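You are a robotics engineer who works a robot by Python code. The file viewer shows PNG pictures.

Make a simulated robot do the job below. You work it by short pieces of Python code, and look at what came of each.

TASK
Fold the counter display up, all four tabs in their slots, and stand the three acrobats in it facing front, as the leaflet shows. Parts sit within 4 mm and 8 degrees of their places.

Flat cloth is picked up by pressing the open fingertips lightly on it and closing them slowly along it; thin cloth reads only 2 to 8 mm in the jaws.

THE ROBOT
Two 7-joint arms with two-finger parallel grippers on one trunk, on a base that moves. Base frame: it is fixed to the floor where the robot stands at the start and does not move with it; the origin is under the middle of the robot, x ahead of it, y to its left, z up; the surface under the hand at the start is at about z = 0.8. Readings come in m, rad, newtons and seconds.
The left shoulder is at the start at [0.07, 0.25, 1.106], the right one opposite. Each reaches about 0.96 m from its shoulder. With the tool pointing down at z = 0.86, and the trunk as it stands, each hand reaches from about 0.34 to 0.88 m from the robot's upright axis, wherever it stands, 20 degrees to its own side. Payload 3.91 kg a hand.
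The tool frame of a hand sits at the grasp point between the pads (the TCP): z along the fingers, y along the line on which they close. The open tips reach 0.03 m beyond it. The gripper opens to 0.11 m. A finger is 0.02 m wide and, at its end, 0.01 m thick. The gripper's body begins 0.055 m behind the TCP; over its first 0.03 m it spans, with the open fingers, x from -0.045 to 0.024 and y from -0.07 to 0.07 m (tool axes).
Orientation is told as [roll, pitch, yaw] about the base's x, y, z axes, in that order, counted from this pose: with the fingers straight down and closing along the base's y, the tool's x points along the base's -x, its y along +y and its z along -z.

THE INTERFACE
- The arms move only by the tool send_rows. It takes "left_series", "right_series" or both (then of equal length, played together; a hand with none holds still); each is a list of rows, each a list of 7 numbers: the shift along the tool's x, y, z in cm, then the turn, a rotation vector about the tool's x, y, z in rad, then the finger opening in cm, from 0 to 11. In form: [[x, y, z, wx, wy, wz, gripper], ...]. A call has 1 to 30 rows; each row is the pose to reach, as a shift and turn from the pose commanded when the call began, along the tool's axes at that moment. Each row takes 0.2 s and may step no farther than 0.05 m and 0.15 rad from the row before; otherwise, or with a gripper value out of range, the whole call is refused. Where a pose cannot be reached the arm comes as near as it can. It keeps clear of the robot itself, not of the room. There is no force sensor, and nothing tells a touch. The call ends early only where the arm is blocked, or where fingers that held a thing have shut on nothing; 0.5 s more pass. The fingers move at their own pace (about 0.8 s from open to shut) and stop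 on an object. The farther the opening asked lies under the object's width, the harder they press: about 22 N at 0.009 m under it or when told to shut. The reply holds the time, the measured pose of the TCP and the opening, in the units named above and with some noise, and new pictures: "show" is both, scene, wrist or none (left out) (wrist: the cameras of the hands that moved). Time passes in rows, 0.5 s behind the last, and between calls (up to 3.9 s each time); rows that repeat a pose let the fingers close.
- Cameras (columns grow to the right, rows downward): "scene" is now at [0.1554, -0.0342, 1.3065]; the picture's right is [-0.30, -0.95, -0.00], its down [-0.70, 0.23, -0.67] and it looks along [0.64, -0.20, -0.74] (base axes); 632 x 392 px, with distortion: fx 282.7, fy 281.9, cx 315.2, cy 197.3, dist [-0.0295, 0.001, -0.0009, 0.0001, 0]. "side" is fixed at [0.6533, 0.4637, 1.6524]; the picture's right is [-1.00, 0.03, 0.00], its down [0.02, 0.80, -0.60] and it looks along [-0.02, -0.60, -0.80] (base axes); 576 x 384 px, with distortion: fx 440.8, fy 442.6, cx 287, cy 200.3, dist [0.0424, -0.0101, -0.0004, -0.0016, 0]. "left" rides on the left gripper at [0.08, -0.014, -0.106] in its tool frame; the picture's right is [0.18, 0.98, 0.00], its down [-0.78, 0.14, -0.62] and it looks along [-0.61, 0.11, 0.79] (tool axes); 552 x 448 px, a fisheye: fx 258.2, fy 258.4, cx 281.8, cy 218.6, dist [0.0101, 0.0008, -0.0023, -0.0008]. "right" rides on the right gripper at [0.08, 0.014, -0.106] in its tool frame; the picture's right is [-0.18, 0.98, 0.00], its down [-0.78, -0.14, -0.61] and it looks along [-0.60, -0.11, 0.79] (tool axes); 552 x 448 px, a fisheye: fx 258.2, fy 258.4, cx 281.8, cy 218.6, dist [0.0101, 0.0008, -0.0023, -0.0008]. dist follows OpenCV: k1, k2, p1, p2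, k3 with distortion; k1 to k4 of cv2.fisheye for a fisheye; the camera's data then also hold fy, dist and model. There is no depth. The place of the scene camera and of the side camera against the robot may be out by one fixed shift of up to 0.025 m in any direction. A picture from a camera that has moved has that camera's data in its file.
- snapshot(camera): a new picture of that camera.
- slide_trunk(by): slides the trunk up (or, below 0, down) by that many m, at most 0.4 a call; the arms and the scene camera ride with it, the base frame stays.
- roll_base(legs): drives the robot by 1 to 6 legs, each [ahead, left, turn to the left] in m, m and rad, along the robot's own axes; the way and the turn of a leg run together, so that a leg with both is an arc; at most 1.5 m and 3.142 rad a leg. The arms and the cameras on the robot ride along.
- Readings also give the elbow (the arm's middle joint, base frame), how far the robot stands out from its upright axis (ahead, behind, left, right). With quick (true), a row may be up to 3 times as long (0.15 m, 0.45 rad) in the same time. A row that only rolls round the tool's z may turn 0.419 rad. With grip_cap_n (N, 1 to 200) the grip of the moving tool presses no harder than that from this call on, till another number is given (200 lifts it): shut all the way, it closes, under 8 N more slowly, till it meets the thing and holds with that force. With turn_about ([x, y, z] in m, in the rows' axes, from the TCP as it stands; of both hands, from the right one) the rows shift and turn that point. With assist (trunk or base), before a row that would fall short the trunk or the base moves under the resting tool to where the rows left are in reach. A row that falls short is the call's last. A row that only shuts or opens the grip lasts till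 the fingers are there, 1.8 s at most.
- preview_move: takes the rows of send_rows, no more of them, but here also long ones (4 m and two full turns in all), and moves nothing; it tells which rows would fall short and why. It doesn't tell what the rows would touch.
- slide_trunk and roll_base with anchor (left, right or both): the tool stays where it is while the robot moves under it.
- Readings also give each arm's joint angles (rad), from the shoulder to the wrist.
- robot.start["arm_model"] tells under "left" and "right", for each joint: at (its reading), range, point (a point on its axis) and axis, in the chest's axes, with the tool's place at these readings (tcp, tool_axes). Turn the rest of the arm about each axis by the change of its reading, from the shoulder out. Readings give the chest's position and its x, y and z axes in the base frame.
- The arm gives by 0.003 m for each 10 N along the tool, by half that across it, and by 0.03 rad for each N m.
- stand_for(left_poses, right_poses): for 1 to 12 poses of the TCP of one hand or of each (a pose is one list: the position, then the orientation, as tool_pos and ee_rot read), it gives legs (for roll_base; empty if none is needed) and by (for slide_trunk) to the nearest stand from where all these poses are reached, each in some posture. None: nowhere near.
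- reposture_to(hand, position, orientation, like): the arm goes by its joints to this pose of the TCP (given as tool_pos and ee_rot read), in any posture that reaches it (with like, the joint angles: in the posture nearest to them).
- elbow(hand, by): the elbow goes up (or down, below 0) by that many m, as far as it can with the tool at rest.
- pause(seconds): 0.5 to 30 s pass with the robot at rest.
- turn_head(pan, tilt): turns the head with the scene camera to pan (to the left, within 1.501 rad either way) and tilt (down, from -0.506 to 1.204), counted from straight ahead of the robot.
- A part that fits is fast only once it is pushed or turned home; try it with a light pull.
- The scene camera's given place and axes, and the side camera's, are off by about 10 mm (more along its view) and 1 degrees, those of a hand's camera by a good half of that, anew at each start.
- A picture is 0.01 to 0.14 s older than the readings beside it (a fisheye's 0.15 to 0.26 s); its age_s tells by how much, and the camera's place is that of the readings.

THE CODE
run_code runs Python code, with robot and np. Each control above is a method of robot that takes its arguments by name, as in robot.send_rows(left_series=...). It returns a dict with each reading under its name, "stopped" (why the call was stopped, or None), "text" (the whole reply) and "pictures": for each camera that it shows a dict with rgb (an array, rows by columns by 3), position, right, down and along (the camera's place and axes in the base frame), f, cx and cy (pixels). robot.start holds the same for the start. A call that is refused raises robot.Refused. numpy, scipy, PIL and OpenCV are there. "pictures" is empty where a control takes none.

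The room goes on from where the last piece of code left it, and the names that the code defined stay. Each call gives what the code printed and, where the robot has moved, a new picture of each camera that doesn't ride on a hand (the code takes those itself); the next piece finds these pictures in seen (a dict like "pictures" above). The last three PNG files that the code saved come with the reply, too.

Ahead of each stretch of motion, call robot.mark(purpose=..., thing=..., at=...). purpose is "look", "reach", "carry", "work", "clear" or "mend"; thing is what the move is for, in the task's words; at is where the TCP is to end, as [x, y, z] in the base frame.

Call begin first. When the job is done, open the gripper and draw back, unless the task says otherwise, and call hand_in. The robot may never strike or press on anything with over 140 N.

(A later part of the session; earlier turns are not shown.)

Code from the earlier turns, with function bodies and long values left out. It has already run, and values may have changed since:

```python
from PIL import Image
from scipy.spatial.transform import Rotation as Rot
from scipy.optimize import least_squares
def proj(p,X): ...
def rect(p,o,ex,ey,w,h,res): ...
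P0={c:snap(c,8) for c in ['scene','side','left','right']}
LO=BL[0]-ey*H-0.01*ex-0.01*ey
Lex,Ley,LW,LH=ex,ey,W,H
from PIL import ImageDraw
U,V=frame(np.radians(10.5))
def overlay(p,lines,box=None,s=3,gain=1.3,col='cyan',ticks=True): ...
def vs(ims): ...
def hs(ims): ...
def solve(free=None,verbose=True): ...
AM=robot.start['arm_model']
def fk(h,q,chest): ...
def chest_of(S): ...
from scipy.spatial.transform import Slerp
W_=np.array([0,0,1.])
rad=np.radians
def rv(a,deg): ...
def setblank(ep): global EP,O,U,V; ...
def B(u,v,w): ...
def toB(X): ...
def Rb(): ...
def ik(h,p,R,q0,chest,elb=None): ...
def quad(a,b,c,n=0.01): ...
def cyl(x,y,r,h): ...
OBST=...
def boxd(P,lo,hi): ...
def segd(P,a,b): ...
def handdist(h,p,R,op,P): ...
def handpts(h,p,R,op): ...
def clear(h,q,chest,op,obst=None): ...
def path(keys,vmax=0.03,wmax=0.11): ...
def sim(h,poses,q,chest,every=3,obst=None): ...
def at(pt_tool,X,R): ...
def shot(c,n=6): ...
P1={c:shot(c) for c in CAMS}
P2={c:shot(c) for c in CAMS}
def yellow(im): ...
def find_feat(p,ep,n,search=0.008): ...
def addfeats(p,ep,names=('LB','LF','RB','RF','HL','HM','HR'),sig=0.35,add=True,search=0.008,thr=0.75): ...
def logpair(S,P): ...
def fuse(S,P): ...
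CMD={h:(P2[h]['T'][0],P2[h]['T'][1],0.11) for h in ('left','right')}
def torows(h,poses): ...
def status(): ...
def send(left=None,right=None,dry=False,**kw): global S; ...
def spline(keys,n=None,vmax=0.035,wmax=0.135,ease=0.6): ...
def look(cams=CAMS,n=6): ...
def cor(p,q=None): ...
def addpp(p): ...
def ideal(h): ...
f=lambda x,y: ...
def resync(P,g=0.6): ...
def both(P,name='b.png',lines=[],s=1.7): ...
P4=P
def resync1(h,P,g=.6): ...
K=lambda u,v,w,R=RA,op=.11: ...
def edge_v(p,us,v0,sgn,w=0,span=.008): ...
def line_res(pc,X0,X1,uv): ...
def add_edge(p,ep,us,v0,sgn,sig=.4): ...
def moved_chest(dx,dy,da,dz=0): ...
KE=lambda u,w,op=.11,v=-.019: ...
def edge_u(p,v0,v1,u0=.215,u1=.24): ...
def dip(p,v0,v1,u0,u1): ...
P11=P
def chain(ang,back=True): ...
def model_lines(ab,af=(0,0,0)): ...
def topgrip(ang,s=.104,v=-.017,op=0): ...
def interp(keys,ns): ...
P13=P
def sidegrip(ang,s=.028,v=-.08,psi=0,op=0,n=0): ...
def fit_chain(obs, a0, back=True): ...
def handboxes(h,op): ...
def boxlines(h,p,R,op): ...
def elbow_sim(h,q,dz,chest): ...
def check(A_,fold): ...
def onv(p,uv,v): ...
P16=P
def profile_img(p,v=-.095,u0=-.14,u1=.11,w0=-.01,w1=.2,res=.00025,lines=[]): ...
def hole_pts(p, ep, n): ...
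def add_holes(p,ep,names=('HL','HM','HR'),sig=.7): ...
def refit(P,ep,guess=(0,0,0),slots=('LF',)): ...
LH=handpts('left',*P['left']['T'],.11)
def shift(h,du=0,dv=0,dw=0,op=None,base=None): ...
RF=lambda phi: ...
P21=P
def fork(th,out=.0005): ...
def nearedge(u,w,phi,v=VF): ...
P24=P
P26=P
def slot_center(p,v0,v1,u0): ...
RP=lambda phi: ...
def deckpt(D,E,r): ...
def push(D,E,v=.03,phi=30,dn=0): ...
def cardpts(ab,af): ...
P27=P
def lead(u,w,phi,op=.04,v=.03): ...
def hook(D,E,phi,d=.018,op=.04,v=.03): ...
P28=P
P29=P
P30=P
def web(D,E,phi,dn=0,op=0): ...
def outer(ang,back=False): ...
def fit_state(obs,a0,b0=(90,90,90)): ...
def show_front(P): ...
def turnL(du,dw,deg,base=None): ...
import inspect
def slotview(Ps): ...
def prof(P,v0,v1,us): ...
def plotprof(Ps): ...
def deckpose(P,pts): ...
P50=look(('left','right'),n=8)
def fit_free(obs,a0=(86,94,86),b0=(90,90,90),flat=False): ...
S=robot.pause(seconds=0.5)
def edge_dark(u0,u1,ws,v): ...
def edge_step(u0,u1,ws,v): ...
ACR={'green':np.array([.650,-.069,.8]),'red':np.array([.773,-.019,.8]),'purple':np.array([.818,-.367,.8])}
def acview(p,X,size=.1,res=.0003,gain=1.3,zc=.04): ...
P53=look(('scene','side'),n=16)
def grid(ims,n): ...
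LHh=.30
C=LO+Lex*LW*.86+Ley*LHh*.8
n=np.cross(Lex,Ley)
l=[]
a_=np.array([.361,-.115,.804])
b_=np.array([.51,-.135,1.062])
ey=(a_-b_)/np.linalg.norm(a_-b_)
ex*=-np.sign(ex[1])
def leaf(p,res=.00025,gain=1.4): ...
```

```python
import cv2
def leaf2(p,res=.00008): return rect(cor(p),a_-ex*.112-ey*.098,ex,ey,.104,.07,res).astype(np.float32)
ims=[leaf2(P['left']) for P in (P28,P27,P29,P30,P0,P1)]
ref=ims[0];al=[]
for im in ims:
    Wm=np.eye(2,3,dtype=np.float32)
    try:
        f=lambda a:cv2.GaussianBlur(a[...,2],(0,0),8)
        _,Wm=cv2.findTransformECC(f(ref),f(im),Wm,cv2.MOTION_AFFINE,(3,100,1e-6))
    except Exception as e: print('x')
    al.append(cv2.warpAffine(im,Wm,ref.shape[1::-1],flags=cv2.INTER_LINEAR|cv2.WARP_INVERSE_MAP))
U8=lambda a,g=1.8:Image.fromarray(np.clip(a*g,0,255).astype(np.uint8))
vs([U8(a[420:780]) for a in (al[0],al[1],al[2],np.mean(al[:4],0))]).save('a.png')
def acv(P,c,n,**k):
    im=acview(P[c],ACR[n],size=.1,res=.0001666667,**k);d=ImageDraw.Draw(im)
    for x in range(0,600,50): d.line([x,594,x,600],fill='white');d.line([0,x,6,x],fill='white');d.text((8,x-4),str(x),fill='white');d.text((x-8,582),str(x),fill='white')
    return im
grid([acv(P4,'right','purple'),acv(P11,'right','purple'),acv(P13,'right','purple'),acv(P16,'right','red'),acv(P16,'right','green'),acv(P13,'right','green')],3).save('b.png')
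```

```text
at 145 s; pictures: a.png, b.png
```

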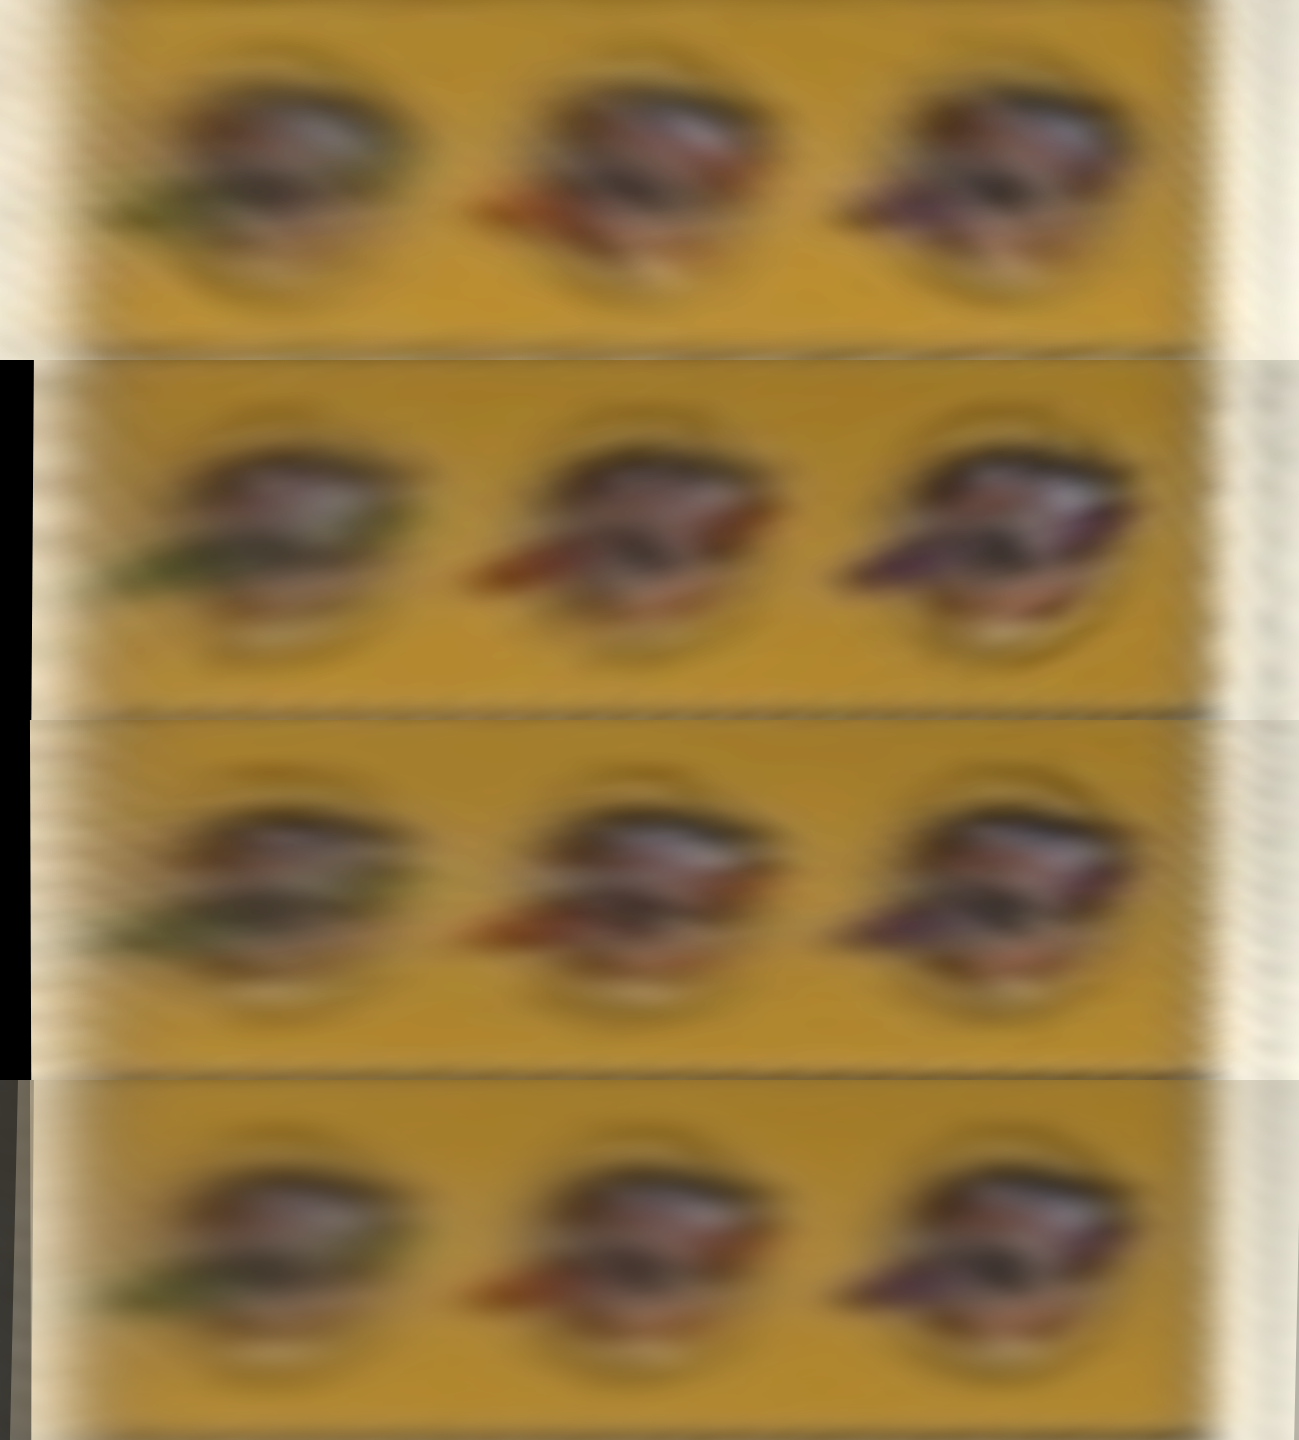

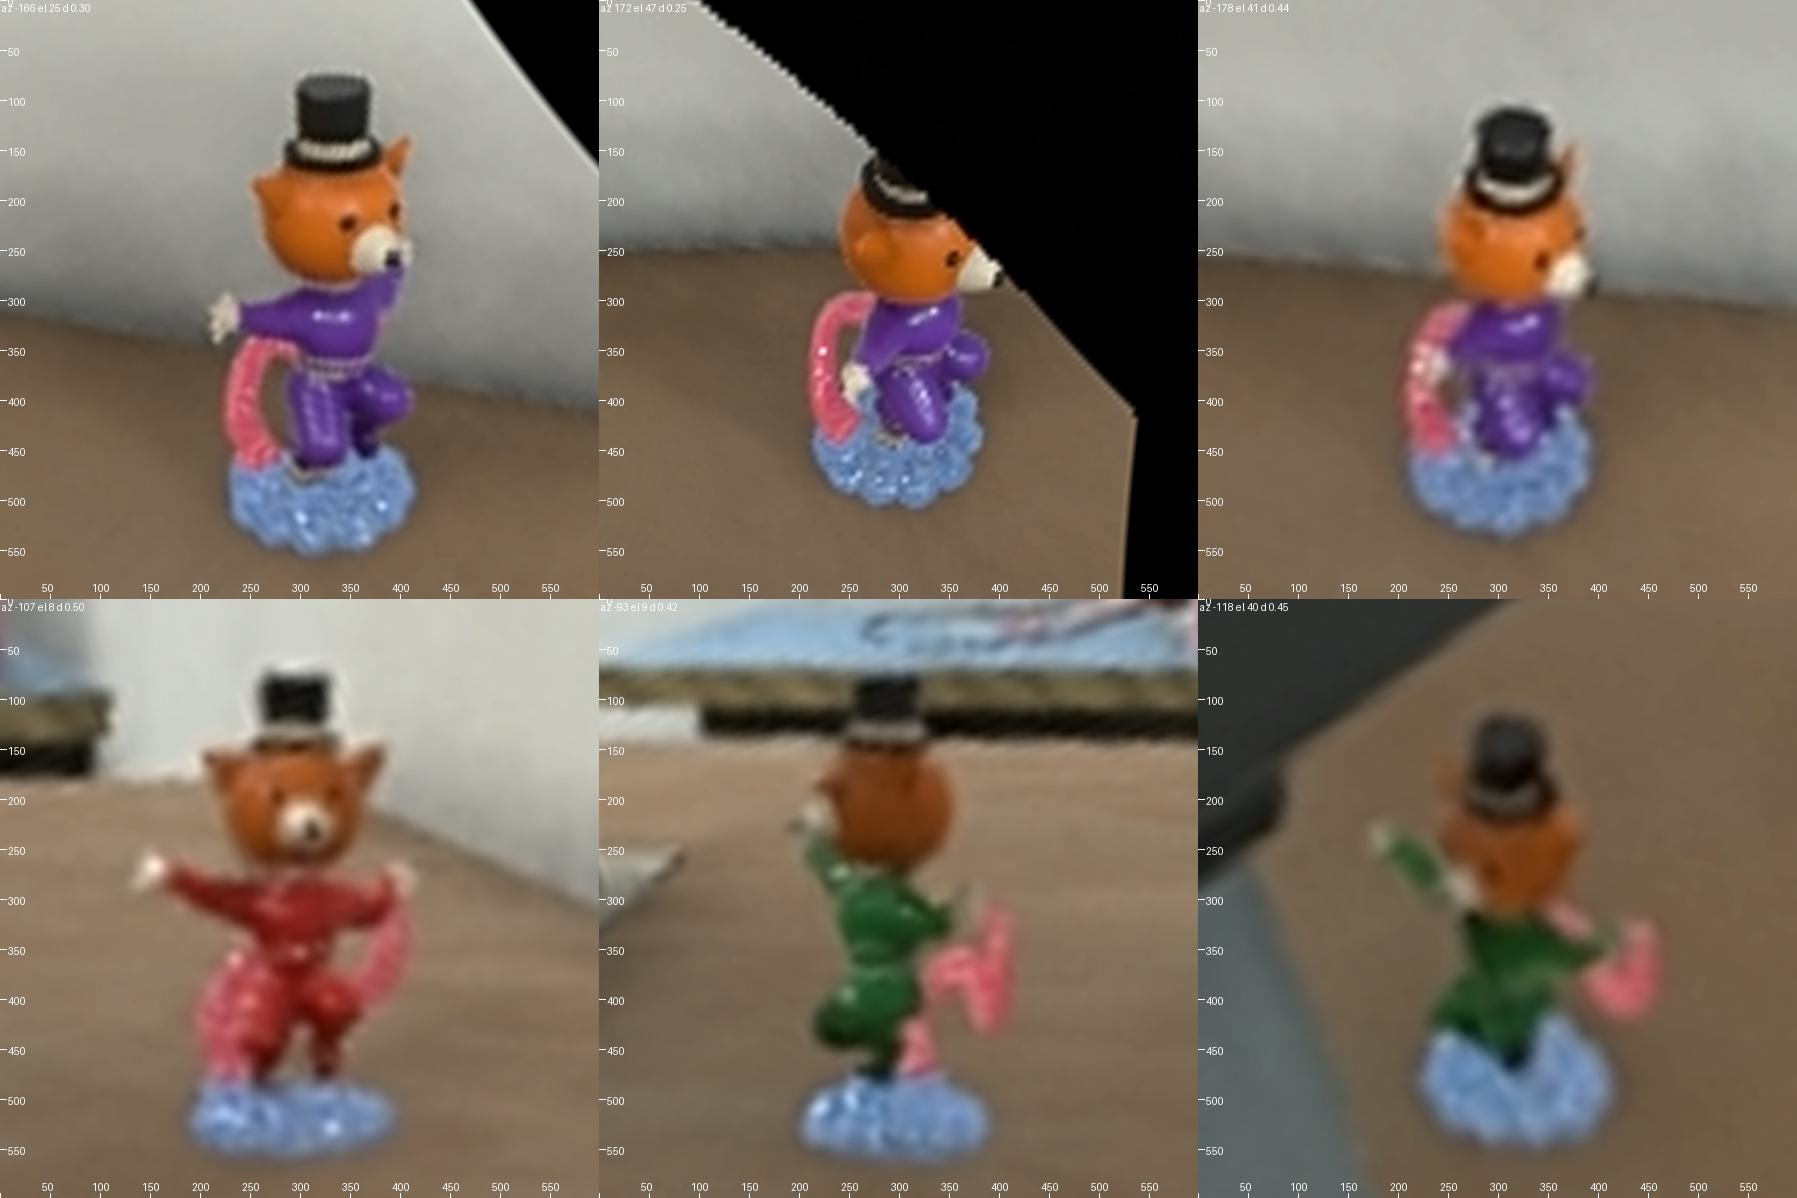

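```python
def acplane(p,X,zc=.04):
    p=cor(p);C=X+[0,0,zc];d=C-p['position'];d/=np.linalg.norm(d);r=np.cross(d,[0,0,1]);r/=np.linalg.norm(r);return C,r,np.cross(d,r)
def topx(p,X,xy,res=.1/600,c=300,zc=.04):
    C,r,dn=acplane(p,X,zc);return proj(cor(p),C+r*(xy[0]-c)*res+dn*(xy[1]-c)*res)
VIEWS=[]
def addview(P,c,n,kp,res=.1/600,cc=300,X=None): VIEWS.append((P[c],n,{k:topx(P[c],ACR[n] if X is None else X,v,res,cc) for k,v in kp.items()}))
addview(P4,'right','purple',dict(H=(333,87),N=(393,259),eR=(348,223),eL=(394,211),aR=(251,181),aL=(409,139),hR=(223,317),b=(322,500),c=(330,212)))
addview(P11,'right','purple',dict(N=(398,277),eR=(353,259),aR=(256,252),hR=(256,381),b=(297,445)))
addview(P13,'right','purple',dict(H=(316,133),N=(392,286),eR=(344,261),aL=(373,147),hR=(236,364),b=(303,465),c=(314,232)))
addview(P16,'right','red',dict(H=(295,79),N=(312,229),eR=(278,198),eL=(333,195),aR=(205,153),aL=(384,146),hR=(152,268),hL=(401,277),b=(292,520),c=(292,203)))
addview(P16,'right','green',dict(H=(289,80),N=(196,225),hL=(368,300),b=(297,520),c=(286,207)))
addview(P13,'right','green',dict(H=(310,138),N=(248,292),eL=(293,272),aR=(245,160),hR=(183,238),hL=(412,335),b=(317,480),c=(312,243)))
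s_=dict(res=.00027,cc=185)
addview(P53,'side','red',dict(H=(189,108),hR=(279,181),hL=(110,168),b=(186,260)),**s_)
addview(P53,'side','green',dict(H=(190,104),hR=(231,231),hL=(143,122),b=(185,252)),**s_)
addview(P53,'side','purple',dict(H=(189,85),hR=(257,205),hL=(119,146),b=(183,286)),**s_)
addview(P13,'right','red',dict(H=(200,76),hR=(126,210),hL=(250,160),aR=(150,133),aL=(249,106),b=(192,308),c=(197,148)),**s_)
addview(P50,'right','green',dict(hL=(250,193),b=(188,313)),**s_)
addview(P2,'left','green',dict(H=(195,92),hR=(100,178),hL=(270,176),b=(195,284)),**s_)
def KPm(m):
    f,l=m[0],m[1]
    return {k:np.array(v)/1000 for k,v in dict(H=(f,l,m[2]),c=(f,l,m[3]),N=(f+m[4],l,m[5]),eR=(f+m[6],l-m[7],m[8]),eL=(f+m[6],l+m[7],m[8]),aR=(f+m[9],l-m[10],m[11]),aL=(f+m[9],l+m[10],m[11]),hR=m[12:15],hL=m[15:18],b=(0,0,5.5)).items()}
m0=np.array([2,0,78,57,17,54,10,4.5,59,0,15,66,8,-24,47,-5,19,45.])
NM=['green','red','purple']
def resid(x):
    K=KPm(x[:18]);r=[(x[:18]-m0)/10]
    for i,(p,n,kp) in enumerate(VIEWS):
        j=18+3*NM.index(n);Rz=rv(W_,x[j+2]);X=ACR[n]+np.r_[x[j:j+2]/1000,0];o=x[27+2*i:29+2*i]
        r.append(o/1.2);q=cor(p)
        for k,uv in kp.items(): r.append((proj(q,X+Rz@K[k])+o-uv)/(.8 if k=='b' else .5))
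    return np.concatenate(r)
o=least_squares(resid,np.r_[m0,0,0,-156,0,0,-100,0,0,-129,np.zeros(2*len(VIEWS))]);x=o.x;sd=np.sqrt(np.diag(np.linalg.inv(o.jac.T@o.jac)))
KP=KPm(x[:18]);print({k:np.round(v*1000,1).tolist() for k,v in KP.items()});print(np.round(x[18:27].reshape(3,3),1),np.round(sd[18:27],1),np.sqrt(np.mean(o.fun**2)))
FIG={n:(ACR[n]+np.r_[x[18+3*i:20+3*i]/1000,0],x[20+3*i]) for i,n in enumerate(NM)};print(FIG)
dh=KP['hR']-KP['hL'];print('arm line',np.degrees(np.arctan2(dh[0],-dh[1])))
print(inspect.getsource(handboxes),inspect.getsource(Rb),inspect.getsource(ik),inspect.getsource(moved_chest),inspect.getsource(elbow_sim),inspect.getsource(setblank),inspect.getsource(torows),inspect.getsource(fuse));print({k:v.shape for k,v in OBST.items()})
```

```text
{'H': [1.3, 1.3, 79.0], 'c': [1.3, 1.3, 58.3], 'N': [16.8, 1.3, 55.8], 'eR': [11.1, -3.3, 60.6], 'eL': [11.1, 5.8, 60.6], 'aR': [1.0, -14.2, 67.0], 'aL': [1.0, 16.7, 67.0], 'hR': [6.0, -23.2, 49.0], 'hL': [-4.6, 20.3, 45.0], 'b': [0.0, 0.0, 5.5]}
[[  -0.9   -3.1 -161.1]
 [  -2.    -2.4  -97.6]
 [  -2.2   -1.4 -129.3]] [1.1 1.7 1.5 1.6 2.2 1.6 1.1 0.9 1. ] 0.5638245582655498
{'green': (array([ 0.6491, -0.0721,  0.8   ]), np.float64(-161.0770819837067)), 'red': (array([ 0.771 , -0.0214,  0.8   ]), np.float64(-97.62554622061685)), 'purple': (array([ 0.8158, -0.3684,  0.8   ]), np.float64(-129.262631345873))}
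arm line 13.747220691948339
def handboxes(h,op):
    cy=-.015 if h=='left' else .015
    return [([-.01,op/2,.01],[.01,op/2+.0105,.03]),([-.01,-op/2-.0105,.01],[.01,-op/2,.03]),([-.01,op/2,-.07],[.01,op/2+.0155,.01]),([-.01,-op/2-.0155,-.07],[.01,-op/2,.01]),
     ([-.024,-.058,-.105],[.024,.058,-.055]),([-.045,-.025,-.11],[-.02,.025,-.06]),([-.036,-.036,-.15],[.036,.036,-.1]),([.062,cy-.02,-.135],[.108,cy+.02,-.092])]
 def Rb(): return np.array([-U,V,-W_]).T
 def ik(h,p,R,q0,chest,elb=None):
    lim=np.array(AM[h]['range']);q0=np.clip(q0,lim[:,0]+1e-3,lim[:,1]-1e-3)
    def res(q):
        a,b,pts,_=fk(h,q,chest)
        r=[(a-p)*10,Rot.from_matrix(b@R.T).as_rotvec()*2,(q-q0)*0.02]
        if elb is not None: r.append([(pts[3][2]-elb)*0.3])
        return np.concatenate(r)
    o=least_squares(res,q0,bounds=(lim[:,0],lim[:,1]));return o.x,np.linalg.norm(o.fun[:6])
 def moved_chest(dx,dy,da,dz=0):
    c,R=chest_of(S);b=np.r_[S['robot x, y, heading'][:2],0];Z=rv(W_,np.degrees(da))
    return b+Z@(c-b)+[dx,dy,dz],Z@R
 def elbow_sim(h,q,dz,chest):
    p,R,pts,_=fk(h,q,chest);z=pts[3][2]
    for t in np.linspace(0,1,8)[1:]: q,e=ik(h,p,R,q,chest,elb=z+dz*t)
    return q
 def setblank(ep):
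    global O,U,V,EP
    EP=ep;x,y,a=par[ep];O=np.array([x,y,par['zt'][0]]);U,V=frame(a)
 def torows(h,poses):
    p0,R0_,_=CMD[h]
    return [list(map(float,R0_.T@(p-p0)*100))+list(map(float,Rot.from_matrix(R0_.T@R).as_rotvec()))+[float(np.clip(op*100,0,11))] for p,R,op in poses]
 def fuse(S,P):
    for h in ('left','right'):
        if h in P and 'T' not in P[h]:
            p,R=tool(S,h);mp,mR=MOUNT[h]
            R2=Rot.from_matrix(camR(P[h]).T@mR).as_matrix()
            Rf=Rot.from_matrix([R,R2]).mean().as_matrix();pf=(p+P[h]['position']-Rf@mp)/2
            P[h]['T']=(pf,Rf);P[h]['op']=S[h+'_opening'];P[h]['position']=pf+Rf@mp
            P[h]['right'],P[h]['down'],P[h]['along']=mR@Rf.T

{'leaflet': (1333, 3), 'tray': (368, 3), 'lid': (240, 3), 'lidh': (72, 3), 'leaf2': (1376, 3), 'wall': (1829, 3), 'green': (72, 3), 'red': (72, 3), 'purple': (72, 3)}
at 145 s; pictures: none, as the robot has not moved
```

```python
def RA(az,t):
    a=np.array([np.cos(rad(az)),np.sin(rad(az)),0]);t=rad(t);z=-np.cos(t)*W_-np.sin(t)*a;x=np.cos(t)*a-np.sin(t)*W_;return np.array([x,np.cross(z,x),z]).T
TC=np.array([0,0,.03])
def hat(n,z=.0725): X,a=FIG[n];return X+rv(W_,a)@np.r_[KP['H'][:2],z]
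FRONT=np.degrees(np.arctan2(-U[1],-U[0]));print(FRONT)
OBST['display']=cardpts((90,90,90),(84,96,83))[::3]+U*.004
OB2={k:v for k,v in OBST.items() if k not in('display',)}
cl,cr=CMD['left'],CMD['right']
RL=RA(-152,20);RRp=RA(-152,24)
gl=at(TC,hat('red'),RL);gr=at(TC,hat('purple'),RRp)
l0=(cl[0],cl[1],.034)
kL=[l0,(cl[0]+W_*.035-U*.001,cl[1],.034,2.2),(B(-.08,.02,.15),RA(-168,6),.034),(B(-.01,.015,.195),RA(-164,10),.034),(B(.14,.06,.19),RA(-158,15),.034),(gl+W_*.06-V*.035-U*.03,RA(-153,19),.034),(gl+W_*.025,RL,.034,2.5)]
kR=[cr,(B(-.03,-.165,.115),Slerp([0,1],Rot.from_matrix([cr[1],RRp]))(.15).as_matrix(),.04),(B(.13,-.18,.16),Slerp([0,1],Rot.from_matrix([cr[1],RRp]))(.8).as_matrix(),.034),(gr+W_*.045-U*.035,RRp,.034),(gr+W_*.025,RRp,.034,2.5)]
pl,pr_=spline(kL),spline(kR)
print(len(pl),len(pr_),np.degrees(Rot.from_matrix(RRp@cr[1].T).as_rotvec()))
ql=sim('left',pl,S['left_joint angles'],chest_of(S),2,OB2);qr=sim('right',pr_,S['right_joint angles'],chest_of(S),2)
print(AM['right']['range'])
```

```text
-169.89055187305
21 21 [-39.6682 -84.1155  86.0334]
0 [ 0.441 -0.257  0.834] [ 1.5   0.05 -2.12  1.67 -1.74  1.03 -1.45] err 0.00 elb [0.39 0.06 1.22] ('leaflet', np.float64(0.035))
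2 [ 0.441 -0.257  0.863] [ 1.54  0.06 -2.09  1.71 -1.71  1.06 -1.45] err 0.00 elb [0.39 0.06 1.24] ('leaflet', np.float64(0.046))
4 [ 0.444 -0.263  0.929] [ 1.66  0.07 -2.03  1.8  -1.68  1.13 -1.38] err 0.00 elb [0.39 0.06 1.28] ('leaflet', np.float64(0.075))
6 [ 0.472 -0.265  0.981] [ 1.74  0.08 -1.97  1.78 -1.63  1.18 -1.38] err 0.00 elb [0.39 0.06 1.32] ('leaflet', np.float64(0.075))
8 [ 0.537 -0.253  0.996] [ 1.74  0.07 -1.97  1.61 -1.6   1.2  -1.48] err 0.00 elb [0.39 0.06 1.32] ('leaflet', np.float64(0.063))
10 [ 0.6   -0.225  0.995] [ 1.72  0.07 -1.98  1.45 -1.6   1.19 -1.59] err 0.00 elb [0.39 0.06 1.31] ('leaflet', np.float64(0.058))
12 [ 0.655 -0.188  0.992] [ 1.69  0.08 -1.99  1.29 -1.6   1.17 -1.7 ] err 0.00 elb [0.39 0.07 1.3 ] ('leaflet', np.float64(0.082))
14 [ 0.699 -0.137  0.982] [ 1.66  0.11 -2.    1.15 -1.61  1.14 -1.81] err 0.00 elb [0.39 0.08 1.28] ('leaflet', np.float64(0.081))
16 [ 0.733 -0.079  0.966] [ 1.62  0.14 -2.02  1.03 -1.62  1.1  -1.9 ] err 0.00 elb [0.39 0.09 1.27] ('red', np.float64(0.069))
18 [ 0.755 -0.043  0.944] [ 1.56  0.14 -2.02  0.9  -1.62  1.06 -1.99] err 0.00 elb [0.39 0.09 1.25] ('red', np.float64(0.037))
20 [ 0.763 -0.028  0.926] [ 1.53  0.13 -2.02  0.83 -1.62  1.03 -2.03] err 0.00 elb [0.39 0.08 1.23] ('red', np.float64(0.019))
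0 [ 0.499 -0.425  0.876] [ 0.4   1.   -0.78  1.76 -1.16  1.03 -1.44] err 0.00 elb [ 0.26 -0.82  1.05] ('display', np.float64(0.019))
2 [ 0.523 -0.439  0.913] [ 0.53  1.01 -0.78  1.76 -1.23  1.17 -1.52] err 0.00 elb [ 0.28 -0.81  1.07] ('display', np.float64(0.034))
4 [ 0.549 -0.44   0.929] [ 0.65  0.97 -0.81  1.72 -1.34  1.29 -1.64] err 0.00 elb [ 0.31 -0.8   1.08] ('display', np.float64(0.041))
6 [ 0.574 -0.44   0.941] [ 0.75  0.93 -0.85  1.69 -1.46  1.38 -1.79] err 0.00 elb [ 0.33 -0.79  1.08] ('display', np.float64(0.054))
8 [ 0.601 -0.438  0.951] [ 0.84  0.89 -0.89  1.67 -1.58  1.43 -1.96] err 0.00 elb [ 0.35 -0.77  1.09] ('display', np.float64(0.071))
10 [ 0.631 -0.435  0.957] [ 0.91  0.85 -0.94  1.63 -1.7   1.45 -2.14] err 0.00 elb [ 0.37 -0.76  1.1 ] ('display', np.float64(0.092))
12 [ 0.664 -0.43   0.961] [ 0.97  0.81 -0.99  1.59 -1.83  1.44 -2.33] err 0.00 elb [ 0.39 -0.74  1.1 ] ('display', np.float64(0.118))
14 [ 0.704 -0.42   0.96 ] [ 1.03  0.75 -1.04  1.52 -1.95  1.38 -2.53] err 0.00 elb [ 0.4  -0.72  1.11] ('purple', np.float64(0.102))
16 [ 0.758 -0.387  0.949] [ 1.08  0.64 -1.11  1.37 -2.08  1.26 -2.75] err 0.00 elb [ 0.43 -0.68  1.11] ('purple', np.float64(0.053))
18 [ 0.792 -0.378  0.935] [ 1.1   0.57 -1.13  1.22 -2.11  1.19 -2.87] err 0.00 elb [ 0.44 -0.65  1.11] ('purple', np.float64(0.029))
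20 [ 0.805 -0.376  0.925] [ 1.1   0.54 -1.13  1.15 -2.1   1.16 -2.9 ] err 0.00 elb [ 0.44 -0.64  1.11] ('purple', np.float64(0.019))
[[-1.15192, 2.96706], [-0.40143, 2.56563], [-2.56563, 2.56563], [0.03491, 2.51327], [-2.86234, 2.86234], [-2.00713, 2.00713], [-3.00197, 3.00197]]
at 145 s; pictures: none, as the robot has not moved
```

```python
OB3={k:v for k,v in OBST.items() if k not in('green','red','purple')}
def place(n,z=.0725,du=.004-.0013): 
    v={'green':.06,'red':0,'purple':-.06}[n]
    return B(-.085+du,v+.001,0)+rv(W_,FRONT)@np.r_[KP['H'][:2],z]
for az,t in ((-165,20),(-175,18)):
    R=RA(az,t);g=at(TC,hat('purple'),R);R2=RA(az+FRONT-FIG['purple'][1],t);g2=at(TC,place('purple'),R2)
    ks=[(g,R,.012),(g+W_*.06-U*.02,R,.012),(B(.05,-.17,.19),RA(az-20,t),.012),(B(-.085,-.12,.16),RA(az-36,t),.012),(g2+W_*.035,R2,.012),(g2,R2,.012)]
    print(az,t);sim('right',[ks[0]]+spline(ks),qr,chest_of(S),4,OB3)
print('red left')
az,t=-152,20
R=RA(az,t);g=at(TC,hat('red'),R);R2=RA(az+FRONT-FIG['red'][1],t);g2=at(TC,place('red'),R2)
ks=[(g,R,.012),(g+W_*.08-V*.02,R,.012),(B(.14,.05,.235),RA(az-25,t),.012),(B(-.03,0.005,.235),RA(az-60,t),.012),(g2+W_*.11,R2,.012),(g2+W_*.035,R2,.012),(g2,R2,.012)]
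sim('left',[ks[0]]+spline(ks),ql,chest_of(S),2,OB3)
print('green right')
az,t=-150,15
R=RA(az,t);g=at(TC,hat('green'),R);R2=RA(az+FRONT-FIG['green'][1],t);g2=at(TC,place('green'),R2)
ks=[(g,R,.012),(g+W_*.08-V*.02,R,.012),(B(.08,.06,.235),RA(az-4,t),.012),(B(-.03,0.05,.235),RA(az-8,t),.012),(g2+W_*.11,R2,.012),(g2+W_*.035,R2,.012),(g2,R2,.012)]
sim('right',[ks[0]]+spline(ks),qr,chest_of(S),2,OB3)
print(toB(a_),toB(b_),toB(FIG['green'][0]),toB(FIG['red'][0]),toB(FIG['purple'][0]))
```

```text
-165 20
0 [ 0.806 -0.373  0.901] [ 1.1   0.47 -1.15  1.07 -2.18  1.22 -2.67] err 0.00 elb [ 0.45 -0.61  1.1 ] ('wall', np.float64(0.031))
4 [ 0.76  -0.384  0.973] [ 1.13  0.6  -1.12  1.37 -2.18  1.4  -2.46] err 0.00 elb [ 0.44 -0.66  1.12] ('wall', np.float64(0.076))
8 [ 0.623 -0.427  0.991] [ 1.01  0.84 -1.08  1.9  -2.23  1.6  -1.98] err 0.00 elb [ 0.39 -0.75  1.12] ('display', np.float64(0.107))
12 [ 0.483 -0.419  0.971] [ 0.87  0.86 -1.12  2.27 -2.33  1.81 -1.46] err 0.00 elb [ 0.36 -0.76  1.09] ('display', np.float64(0.059))
16 [ 0.447 -0.341  0.918] [ 0.8   0.61 -1.24  2.19 -2.49  1.93 -1.2 ] err 0.00 elb [ 0.38 -0.68  1.03] ('display', np.float64(0.041))
17 [ 0.447 -0.341  0.902] [ 0.79  0.62 -1.25  2.17 -2.52  1.9  -1.2 ] err 0.00 elb [ 0.37 -0.68  1.02] ('display', np.float64(0.041))
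-175 18
0 [ 0.807 -0.371  0.901] [ 1.12  0.44 -1.15  1.03 -2.22  1.28 -2.5 ] err 0.00 elb [ 0.45 -0.6   1.1 ] ('wall', np.float64(0.031))
4 [ 0.76  -0.382  0.973] [ 1.14  0.56 -1.12  1.34 -2.21  1.47 -2.3 ] err 0.00 elb [ 0.45 -0.65  1.12] ('wall', np.float64(0.077))
8 [ 0.624 -0.427  0.991] [ 1.01  0.8  -1.07  1.87 -2.22  1.68 -1.83] err 0.00 elb [ 0.39 -0.74  1.11] ('display', np.float64(0.108))
12 [ 0.482 -0.419  0.971] [ 0.86  0.83 -1.09  2.24 -2.29  1.88 -1.3 ] err 0.00 elb [ 0.36 -0.75  1.08] ('display', np.float64(0.059))
16 [ 0.449 -0.34   0.918] [ 0.82  0.59 -1.22  2.15 -2.43  1.97 -1.04] err 0.00 elb [ 0.38 -0.67  1.03] ('display', np.float64(0.04))
17 [ 0.449 -0.34   0.903] [ 0.8   0.6  -1.24  2.13 -2.46  1.93 -1.04] err 0.00 elb [ 0.38 -0.67  1.02] ('display', np.float64(0.04))
red left
0 [ 0.763 -0.028  0.901] [ 1.48  0.11 -2.03  0.79 -1.63  1.   -2.03] err 0.00 elb [0.39 0.08 1.21] ('leaflet', np.float64(0.03))
2 [ 0.764 -0.035  0.948] [ 1.56  0.12 -2.01  0.85 -1.61  1.06 -2.02] err 0.00 elb [0.39 0.08 1.24] ('leaflet', np.float64(0.067))
4 [ 0.764 -0.06   0.993] [ 1.62  0.12 -1.99  0.9  -1.59  1.1  -2.05] err 0.00 elb [0.39 0.08 1.27] ('leaflet', np.float64(0.103))
6 [ 0.733 -0.116  1.02 ] [ 1.69  0.13 -1.98  1.09 -1.6   1.11 -2.04] err 0.00 elb [0.39 0.08 1.3 ] ('leaflet', np.float64(0.092))
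8 [ 0.681 -0.178  1.035] [ 1.74  0.13 -1.96  1.3  -1.63  1.11 -1.98] err 0.00 elb [0.38 0.08 1.32] ('leaflet', np.float64(0.07))
10 [ 0.628 -0.217  1.037] [ 1.77  0.14 -1.95  1.49 -1.67  1.07 -2.  ] err 0.00 elb [0.38 0.09 1.33] ('leaflet', np.float64(0.073))
12 [ 0.565 -0.25   1.037] [ 1.79  0.16 -1.94  1.68 -1.7   1.04 -2.05] err 0.00 elb [0.38 0.1  1.34] ('leaflet', np.float64(0.061))
14 [ 0.5   -0.272  1.037] [ 1.81  0.18 -1.93  1.86 -1.74  1.   -2.12] err 0.00 elb [0.37 0.1  1.34] ('leaflet', np.float64(0.07))
16 [ 0.438 -0.28   1.012] [ 1.79  0.19 -1.96  2.   -1.83  0.94 -2.18] err 0.00 elb [0.37 0.11 1.33] ('leaflet', np.float64(0.091))
18 [ 0.438 -0.28   0.943] [ 1.67  0.16 -2.04  1.96 -1.99  0.9  -2.13] err 0.00 elb [0.38 0.1  1.29] ('display', np.float64(0.043))
20 [ 0.438 -0.28   0.902] [ 1.6   0.14 -2.09  1.91 -2.07  0.87 -2.1 ] err 0.00 elb [0.39 0.09 1.26] ('display', np.float64(0.039))
green right
0 [ 0.642 -0.078  0.901] [ 1.11  0.04 -1.28  1.13 -2.27  1.4  -2.45] err 0.00 elb [ 0.45 -0.44  1.08] ('leaflet', np.float64(0.017))
2 [ 0.643 -0.084  0.944] [ 1.15  0.06 -1.25  1.19 -2.23  1.47 -2.44] err 0.00 elb [ 0.46 -0.45  1.1 ] ('leaflet', np.float64(0.004))
4 [ 0.644 -0.109  0.994] [ 1.2   0.13 -1.21  1.3  -2.19  1.56 -2.42] err 0.00 elb [ 0.47 -0.47  1.12] ('leaflet', np.float64(0.008))
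6 [ 0.621 -0.171  1.028] [ 1.19  0.28 -1.17  1.55 -2.15  1.66 -2.33] err 0.00 elb [ 0.47 -0.54  1.12] ('leaflet', np.float64(0.053))
8 [ 0.578 -0.205  1.037] [ 1.16  0.37 -1.15  1.75 -2.14  1.73 -2.21] err 0.00 elb [ 0.46 -0.57  1.11] ('leaflet', np.float64(0.041))
10 [ 0.513 -0.223  1.037] [ 1.11  0.42 -1.15  1.97 -2.14  1.81 -2.03] err 0.00 elb [ 0.45 -0.59  1.1 ] ('leaflet', np.float64(0.048))
12 [ 0.442 -0.231  1.026] [ 1.05  0.41 -1.18  2.15 -2.17  1.89 -1.85] err 0.00 elb [ 0.44 -0.59  1.08] ('leaflet', np.float64(0.081))
14 [ 0.428 -0.23   0.978] [ 0.98  0.43 -1.26  2.15 -2.27  1.83 -1.83] err 0.00 elb [ 0.43 -0.6   1.06] ('display', np.float64(0.068))
16 [ 0.428 -0.23   0.916] [ 0.9   0.45 -1.34  2.09 -2.39  1.71 -1.86] err 0.00 elb [ 0.41 -0.61  1.03] ('display', np.float64(0.046))
17 [ 0.428 -0.23   0.903] [ 0.89  0.45 -1.35  2.08 -2.41  1.69 -1.86] err 0.00 elb [ 0.41 -0.61  1.03] ('display', np.float64(0.046))
[-0.1368  0.1836  0.0024] [0.0063 0.1378 0.2604] [ 0.1543  0.1753 -0.0016] [ 0.2832  0.2038 -0.0016] [ 0.2664 -0.1457 -0.0016]
at 145 s; pictures: none, as the robot has not moved
```

```python
RRp=RA(-162,20);gr=at(TC,hat('purple'),RRp)
sl=Slerp([0,1],Rot.from_matrix([cr[1],RRp]))
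kR=[cr,(B(-.03,-.165,.115),sl(.15).as_matrix(),.04),(B(.13,-.18,.16),sl(.8).as_matrix(),.034),(gr+W_*.045-U*.035,RRp,.034),(gr+W_*.025,RRp,.034,2.5)]
l0=(cl[0]+W_*.0008,cl[1],.034);kL[0]=l0
pl=[l0]*3+spline(kL);pr_=spline(kR,n=len(pl))
robot.mark(purpose='reach',thing='purple acrobat and red acrobat',at=[float(x) for x in gr])
send(left=pl,right=pr_)
S=robot.pause(seconds=0.5)
P54=look(n=8)
hs([overlay(cor(P54['left']),[],None,1.5),overlay(cor(P54['right']),[],None,1.5)]).save('a.png')
def acv(P,c,X,a=None,size=.1,zc=.04,gain=1.3,Rf=None):
    im=acview(P[c],X,size=size,res=size/800,zc=zc,gain=gain);d=ImageDraw.Draw(im)
    for x in range(0,800,50): d.line([x,794,x,800],fill='white');d.line([0,x,6,x],fill='white');d.text((8,x-4),str(x),fill='white');d.text((x-8,782),str(x),fill='white')
    if a is not None or Rf is not None:
        C,r,dn=acplane(P[c],X,zc);o=cor(P[c])['position'];nn=np.cross(r,dn)
        for k,v in KP.items():
            Y=X+(rv(W_,a) if Rf is None else Rf)@v;Y=o+(Y-o)*((C-o)@nn)/((Y-o)@nn);px=np.array([(Y-C)@r,(Y-C)@dn])/size*800+400
            d.ellipse([*(px-3),*(px+3)],outline='cyan')
    return im
hs([acv(P54,'left',*FIG['red']),acv(P54,'right',*FIG['purple'])]).save('b.png')
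```

```text
t 150.4 rows 24 stopped None chest [-0.0142, -0.2777, 1.2545]
["left joints allow a turn about the tool's z of: [0.873, -5.061]", "right joints allow a turn about the tool's z of: [6.109, -0.349]"]
left B [273.7 200.6 125. ] err mm [-0.6  1.6  0.9] deg [-0.1  0.1  0.1] op 0.0335 q [1.543, 0.147, -2.018, 0.878, -1.634, 1.035, -1.998] elb [0.3859, 0.0925, 1.2353] ('red', np.float64(0.023))
right B [ 256.7 -146.9  124.5] err mm [0.7 2.  0.4] deg [-0.4  0.1  0.4] op 0.0339 q [1.155, 0.508, -1.183, 1.129, -2.126, 1.251, -2.702] elb [0.4485, -0.6258, 1.1165] ('purple', np.float64(0.022))
at 151 s; pictures: scene, side, a.png, b.png
```

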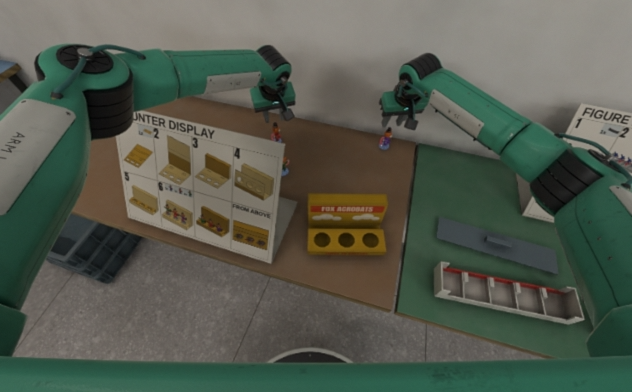

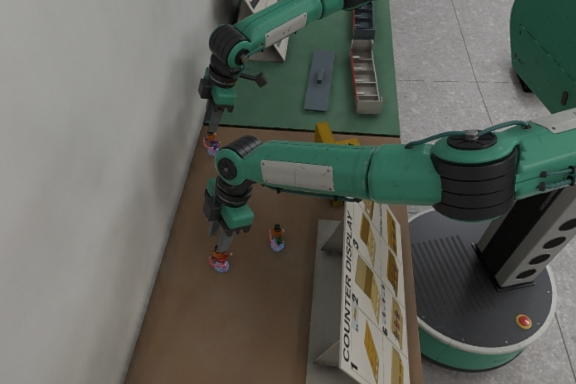

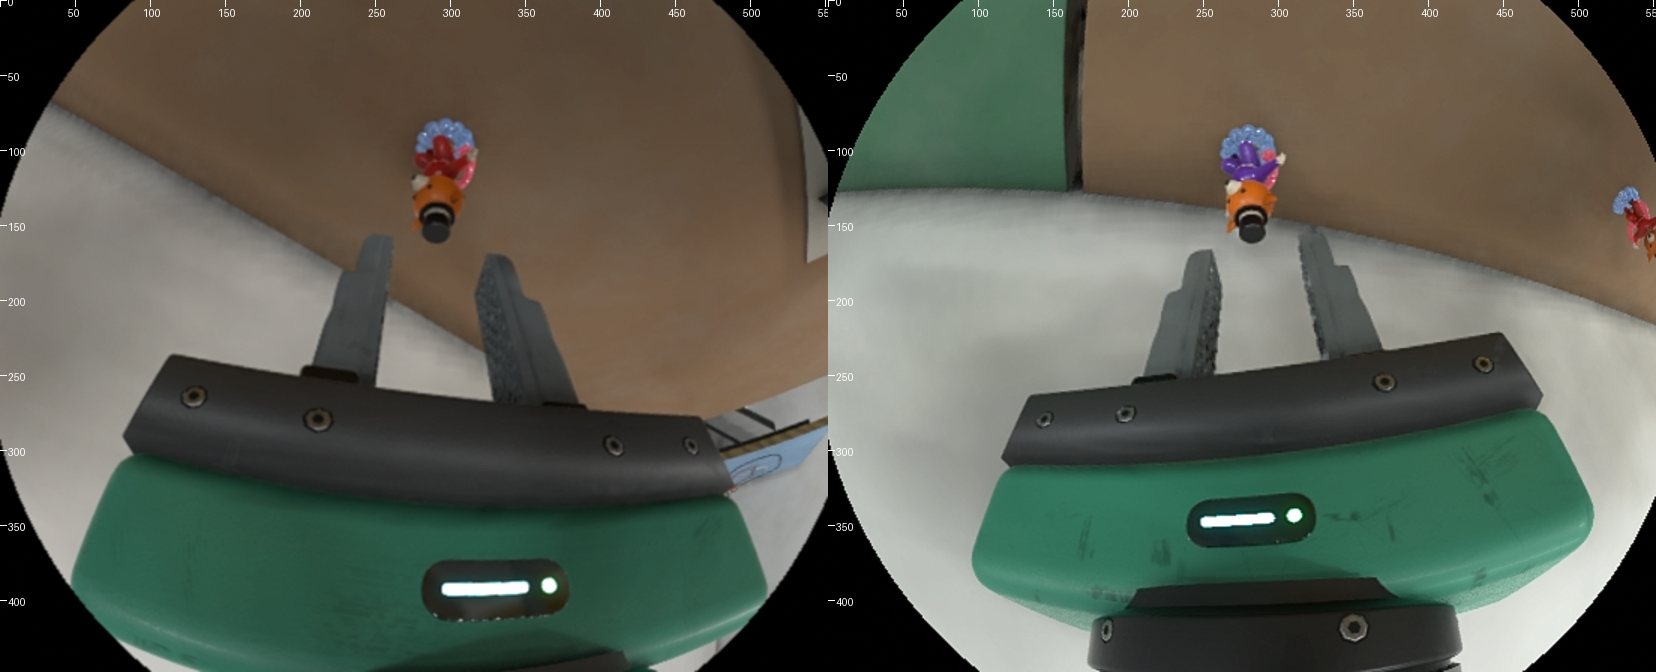

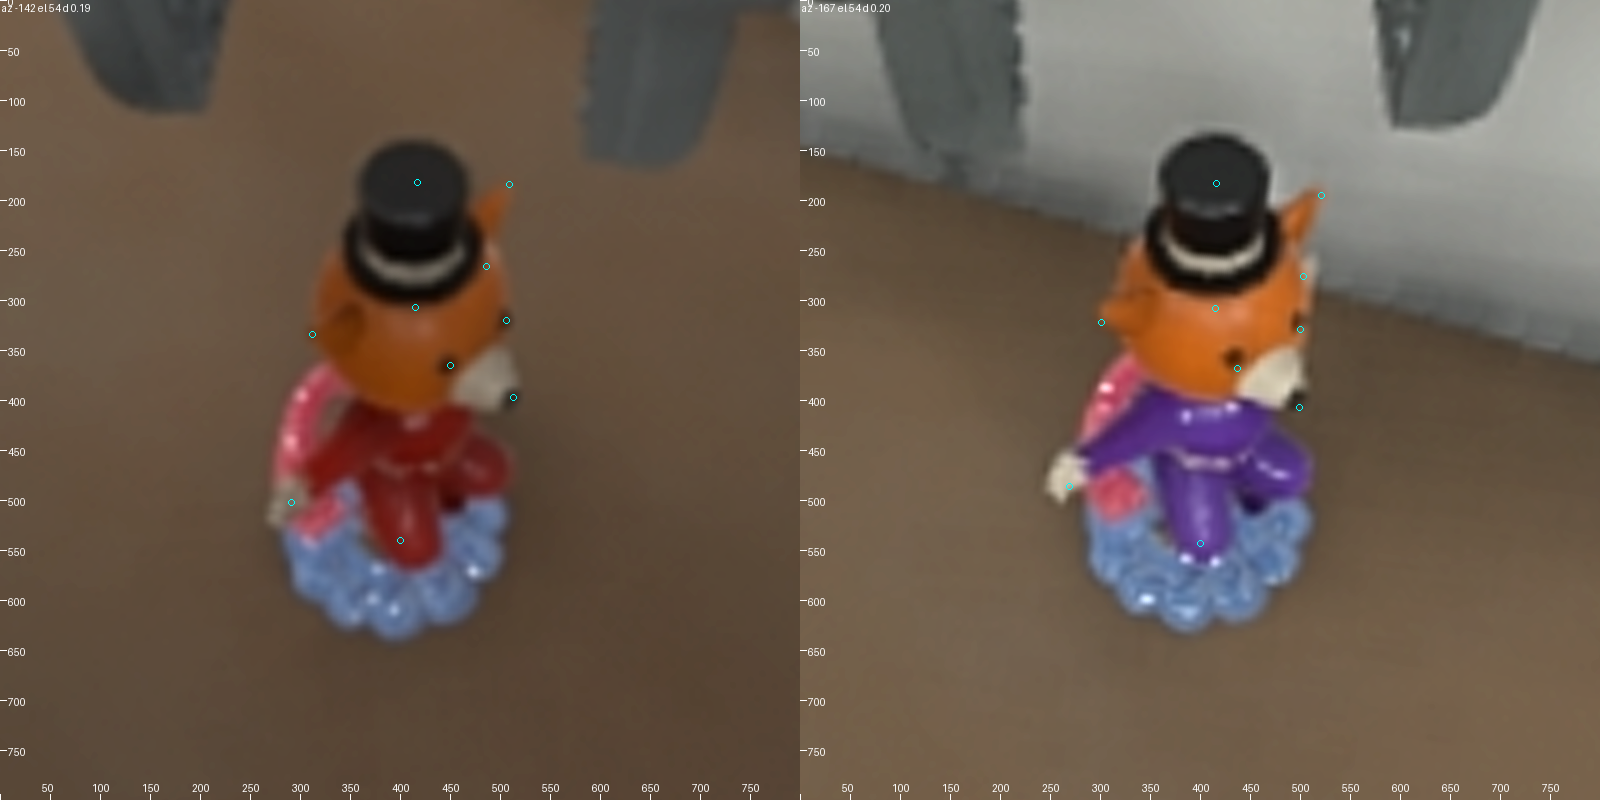

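```python
s8=dict(res=.1/800,cc=400)
addview(P54,'left','red',dict(H=(413,183),N=(511,396),eR=(447,365),eL=(504,319),aR=(310,335),aL=(511,183),hR=(289,501),b=(395,543),c=(412,309)),X=FIG['red'][0],**s8)
addview(P54,'right','purple',dict(H=(414,174),N=(497,399),eR=(434,358),eL=(497,320),aR=(299,313),aL=(522,186),hR=(266,475),b=(397,536),c=(413,301)),X=FIG['purple'][0],**s8)
o=least_squares(resid,np.r_[x,0,0,0,0]);x=o.x;XK=x.copy()
KP=KPm(x[:18]);print({k:np.round(v*1000,1).tolist() for k,v in KP.items()});print(np.round(x[18:27].reshape(3,3),1),np.round(x[-4:],1),np.sqrt(np.mean(o.fun**2)))
FIG={n:(ACR[n]+np.r_[x[18+3*i:20+3*i]/1000,0],x[20+3*i]) for i,n in enumerate(NM)}
def figfit(p,kp,X0,a0,sz=.001,st=.3,sxy=.01):
    def res(y):
        Rf=Rot.from_rotvec(rad(np.r_[y[4:6],0])).as_matrix()@rv(W_,y[3])
        return np.concatenate([(proj(cor(p),X0+y[:3]/1000+Rf@KP[k])-uv)/(.6 if k in'bc' else .4) for k,uv in kp.items()]+[y[:3]/1000/[sxy,sxy,sz],y[4:6]/st])
    o=least_squares(res,np.r_[0,0,0,a0,0,0]);y=o.x;sd=np.sqrt(np.diag(np.linalg.inv(o.jac.T@o.jac)))
    print('d',np.round(y[:3],1),'yaw',round(y[3],1),'tilt',np.round(y[4:],1),'sd',np.round(sd,1),'rms',np.sqrt(np.mean(o.fun**2)).round(2))
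    return X0+y[:3]/1000,Rot.from_rotvec(rad(np.r_[y[4:6],0])).as_matrix()@rv(W_,y[3])
G={}
for h,n,vw in (('left','red',VIEWS[-2]),('right','purple',VIEWS[-1])):
    X,Rf=figfit(vw[0],vw[2],*FIG[n],sxy=.0015)
    p,R=cor(P54[h])['T'];dlt=X+Rf@np.r_[KP['H'][:2],.0722]-(p+R@TC);print(h,np.round(dlt*1000,1))
    G[h]=(CMD[h][0]+dlt,CMD[h][1])
def descend(h):
    c=CMD[h];g,R=G[h];d=g-c[0];dxy=d*[1,1,0];dz=d*[0,0,1]
    return [(c[0]+dxy*a+dz*b,R,op) for a,b,op in ((.6,.25,.026),(1,.6,.022),(1,.87,.022),(1,1,.022))]+[(g,R,0.)]
sim('left',descend('left'),S['left_joint angles'],chest_of(S),9,OB3);sim('right',descend('right'),S['right_joint angles'],chest_of(S),9,OB3)
robot.mark(purpose='reach',thing='purple acrobat and red acrobat',at=[float(v) for v in G['right'][0]])
send(left=descend('left'),right=descend('right'),grip_cap_n=10)
S=robot.pause(seconds=0.5);status()
P55=look(('left','right'),n=8)
hs([acv(P55,'left',*FIG['red']),acv(P55,'right',*FIG['purple'])]).save('b.png')
```

```text
{'H': [1.3, 1.4, 79.0], 'c': [1.3, 1.4, 58.2], 'N': [16.9, 1.4, 55.9], 'eR': [11.1, -3.1, 60.7], 'eL': [11.1, 6.0, 60.7], 'aR': [1.3, -14.2, 67.2], 'aL': [1.3, 17.0, 67.2], 'hR': [6.0, -23.0, 49.1], 'hL': [-4.6, 20.4, 45.1], 'b': [0.0, 0.0, 5.5]}
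[[  -1.    -2.9 -161.1]
 [  -2.3   -2.1  -97.6]
 [  -1.8   -1.1 -129.4]] [ 0.1 -0.1  0.4  0.8] 0.5303551046974486
d [-0.1  0.   0. ] yaw -97.6 tilt [-0.  0.] sd [0.5 0.4 0.6 0.5 0.2 0.2] rms 0.31
left [  0.4  -0.9 -25.3]
d [0.5 0.3 0.3] yaw -129.7 tilt [-0.  0.] sd [0.6 0.3 0.7 0.5 0.2 0.3] rms 0.21
right [  0.9  -1.6 -25.1]
0 [ 0.763 -0.028  0.919] [ 1.52  0.13 -2.02  0.84 -1.63  1.03 -2.01] err 0.00 elb [0.39 0.09 1.23] ('leaflet', np.float64(0.045))
4 [ 0.763 -0.029  0.9  ] [ 1.49  0.11 -2.02  0.81 -1.64  1.01 -2.02] err 0.00 elb [0.39 0.08 1.21] ('leaflet', np.float64(0.03))
0 [ 0.807 -0.374  0.919] [ 1.14  0.51 -1.18  1.11 -2.12  1.23 -2.71] err 0.00 elb [ 0.45 -0.62  1.11] ('wall', np.float64(0.03))
4 [ 0.807 -0.375  0.901] [ 1.13  0.49 -1.19  1.08 -2.13  1.2  -2.72] err 0.00 elb [ 0.45 -0.62  1.11] ('wall', np.float64(0.029))
t 153.0 rows 5 stopped None chest [-0.0144, -0.2778, 1.2545]
["left joints allow a turn about the tool's z of: [0.873, -5.061]", "right joints allow a turn about the tool's z of: [6.109, -0.349]"]
left B [273.3 196.8 101.2] err mm [-1.1 -1.2  2.5] deg [ 0.2 -0.1  0.1] op 0.0113 q [1.503, 0.127, -2.026, 0.841, -1.649, 1.009, -1.997] elb [0.3877, 0.0827, 1.2195] ('red', np.float64(0.002))
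right B [ 257.3 -149.7   99.3] err mm [0.5 0.9 0.3] deg [-0.2  0.1  0.1] op 0.0115 q [1.129, 0.497, -1.194, 1.096, -2.133, 1.208, -2.709] elb [0.4497, -0.6234, 1.1083] ('purple', np.float64(0.005))
left B [273.4 196.8 101.2] err mm [-1.  -1.2  2.5] deg [ 0.2 -0.1  0.1] op 0.0113 q [1.503, 0.127, -2.026, 0.841, -1.649, 1.009, -1.998] elb [0.3877, 0.0827, 1.2195] ('red', np.float64(0.002))
right B [ 257.4 -149.7   99.3] err mm [0.6 0.9 0.3] deg [-0.2  0.1  0.1] op 0.0115 q [1.129, 0.497, -1.194, 1.094, -2.133, 1.208, -2.709] elb [0.4497, -0.6234, 1.1083] ('purple', np.float64(0.005))
at 154 s; pictures: scene, side, b.png
```

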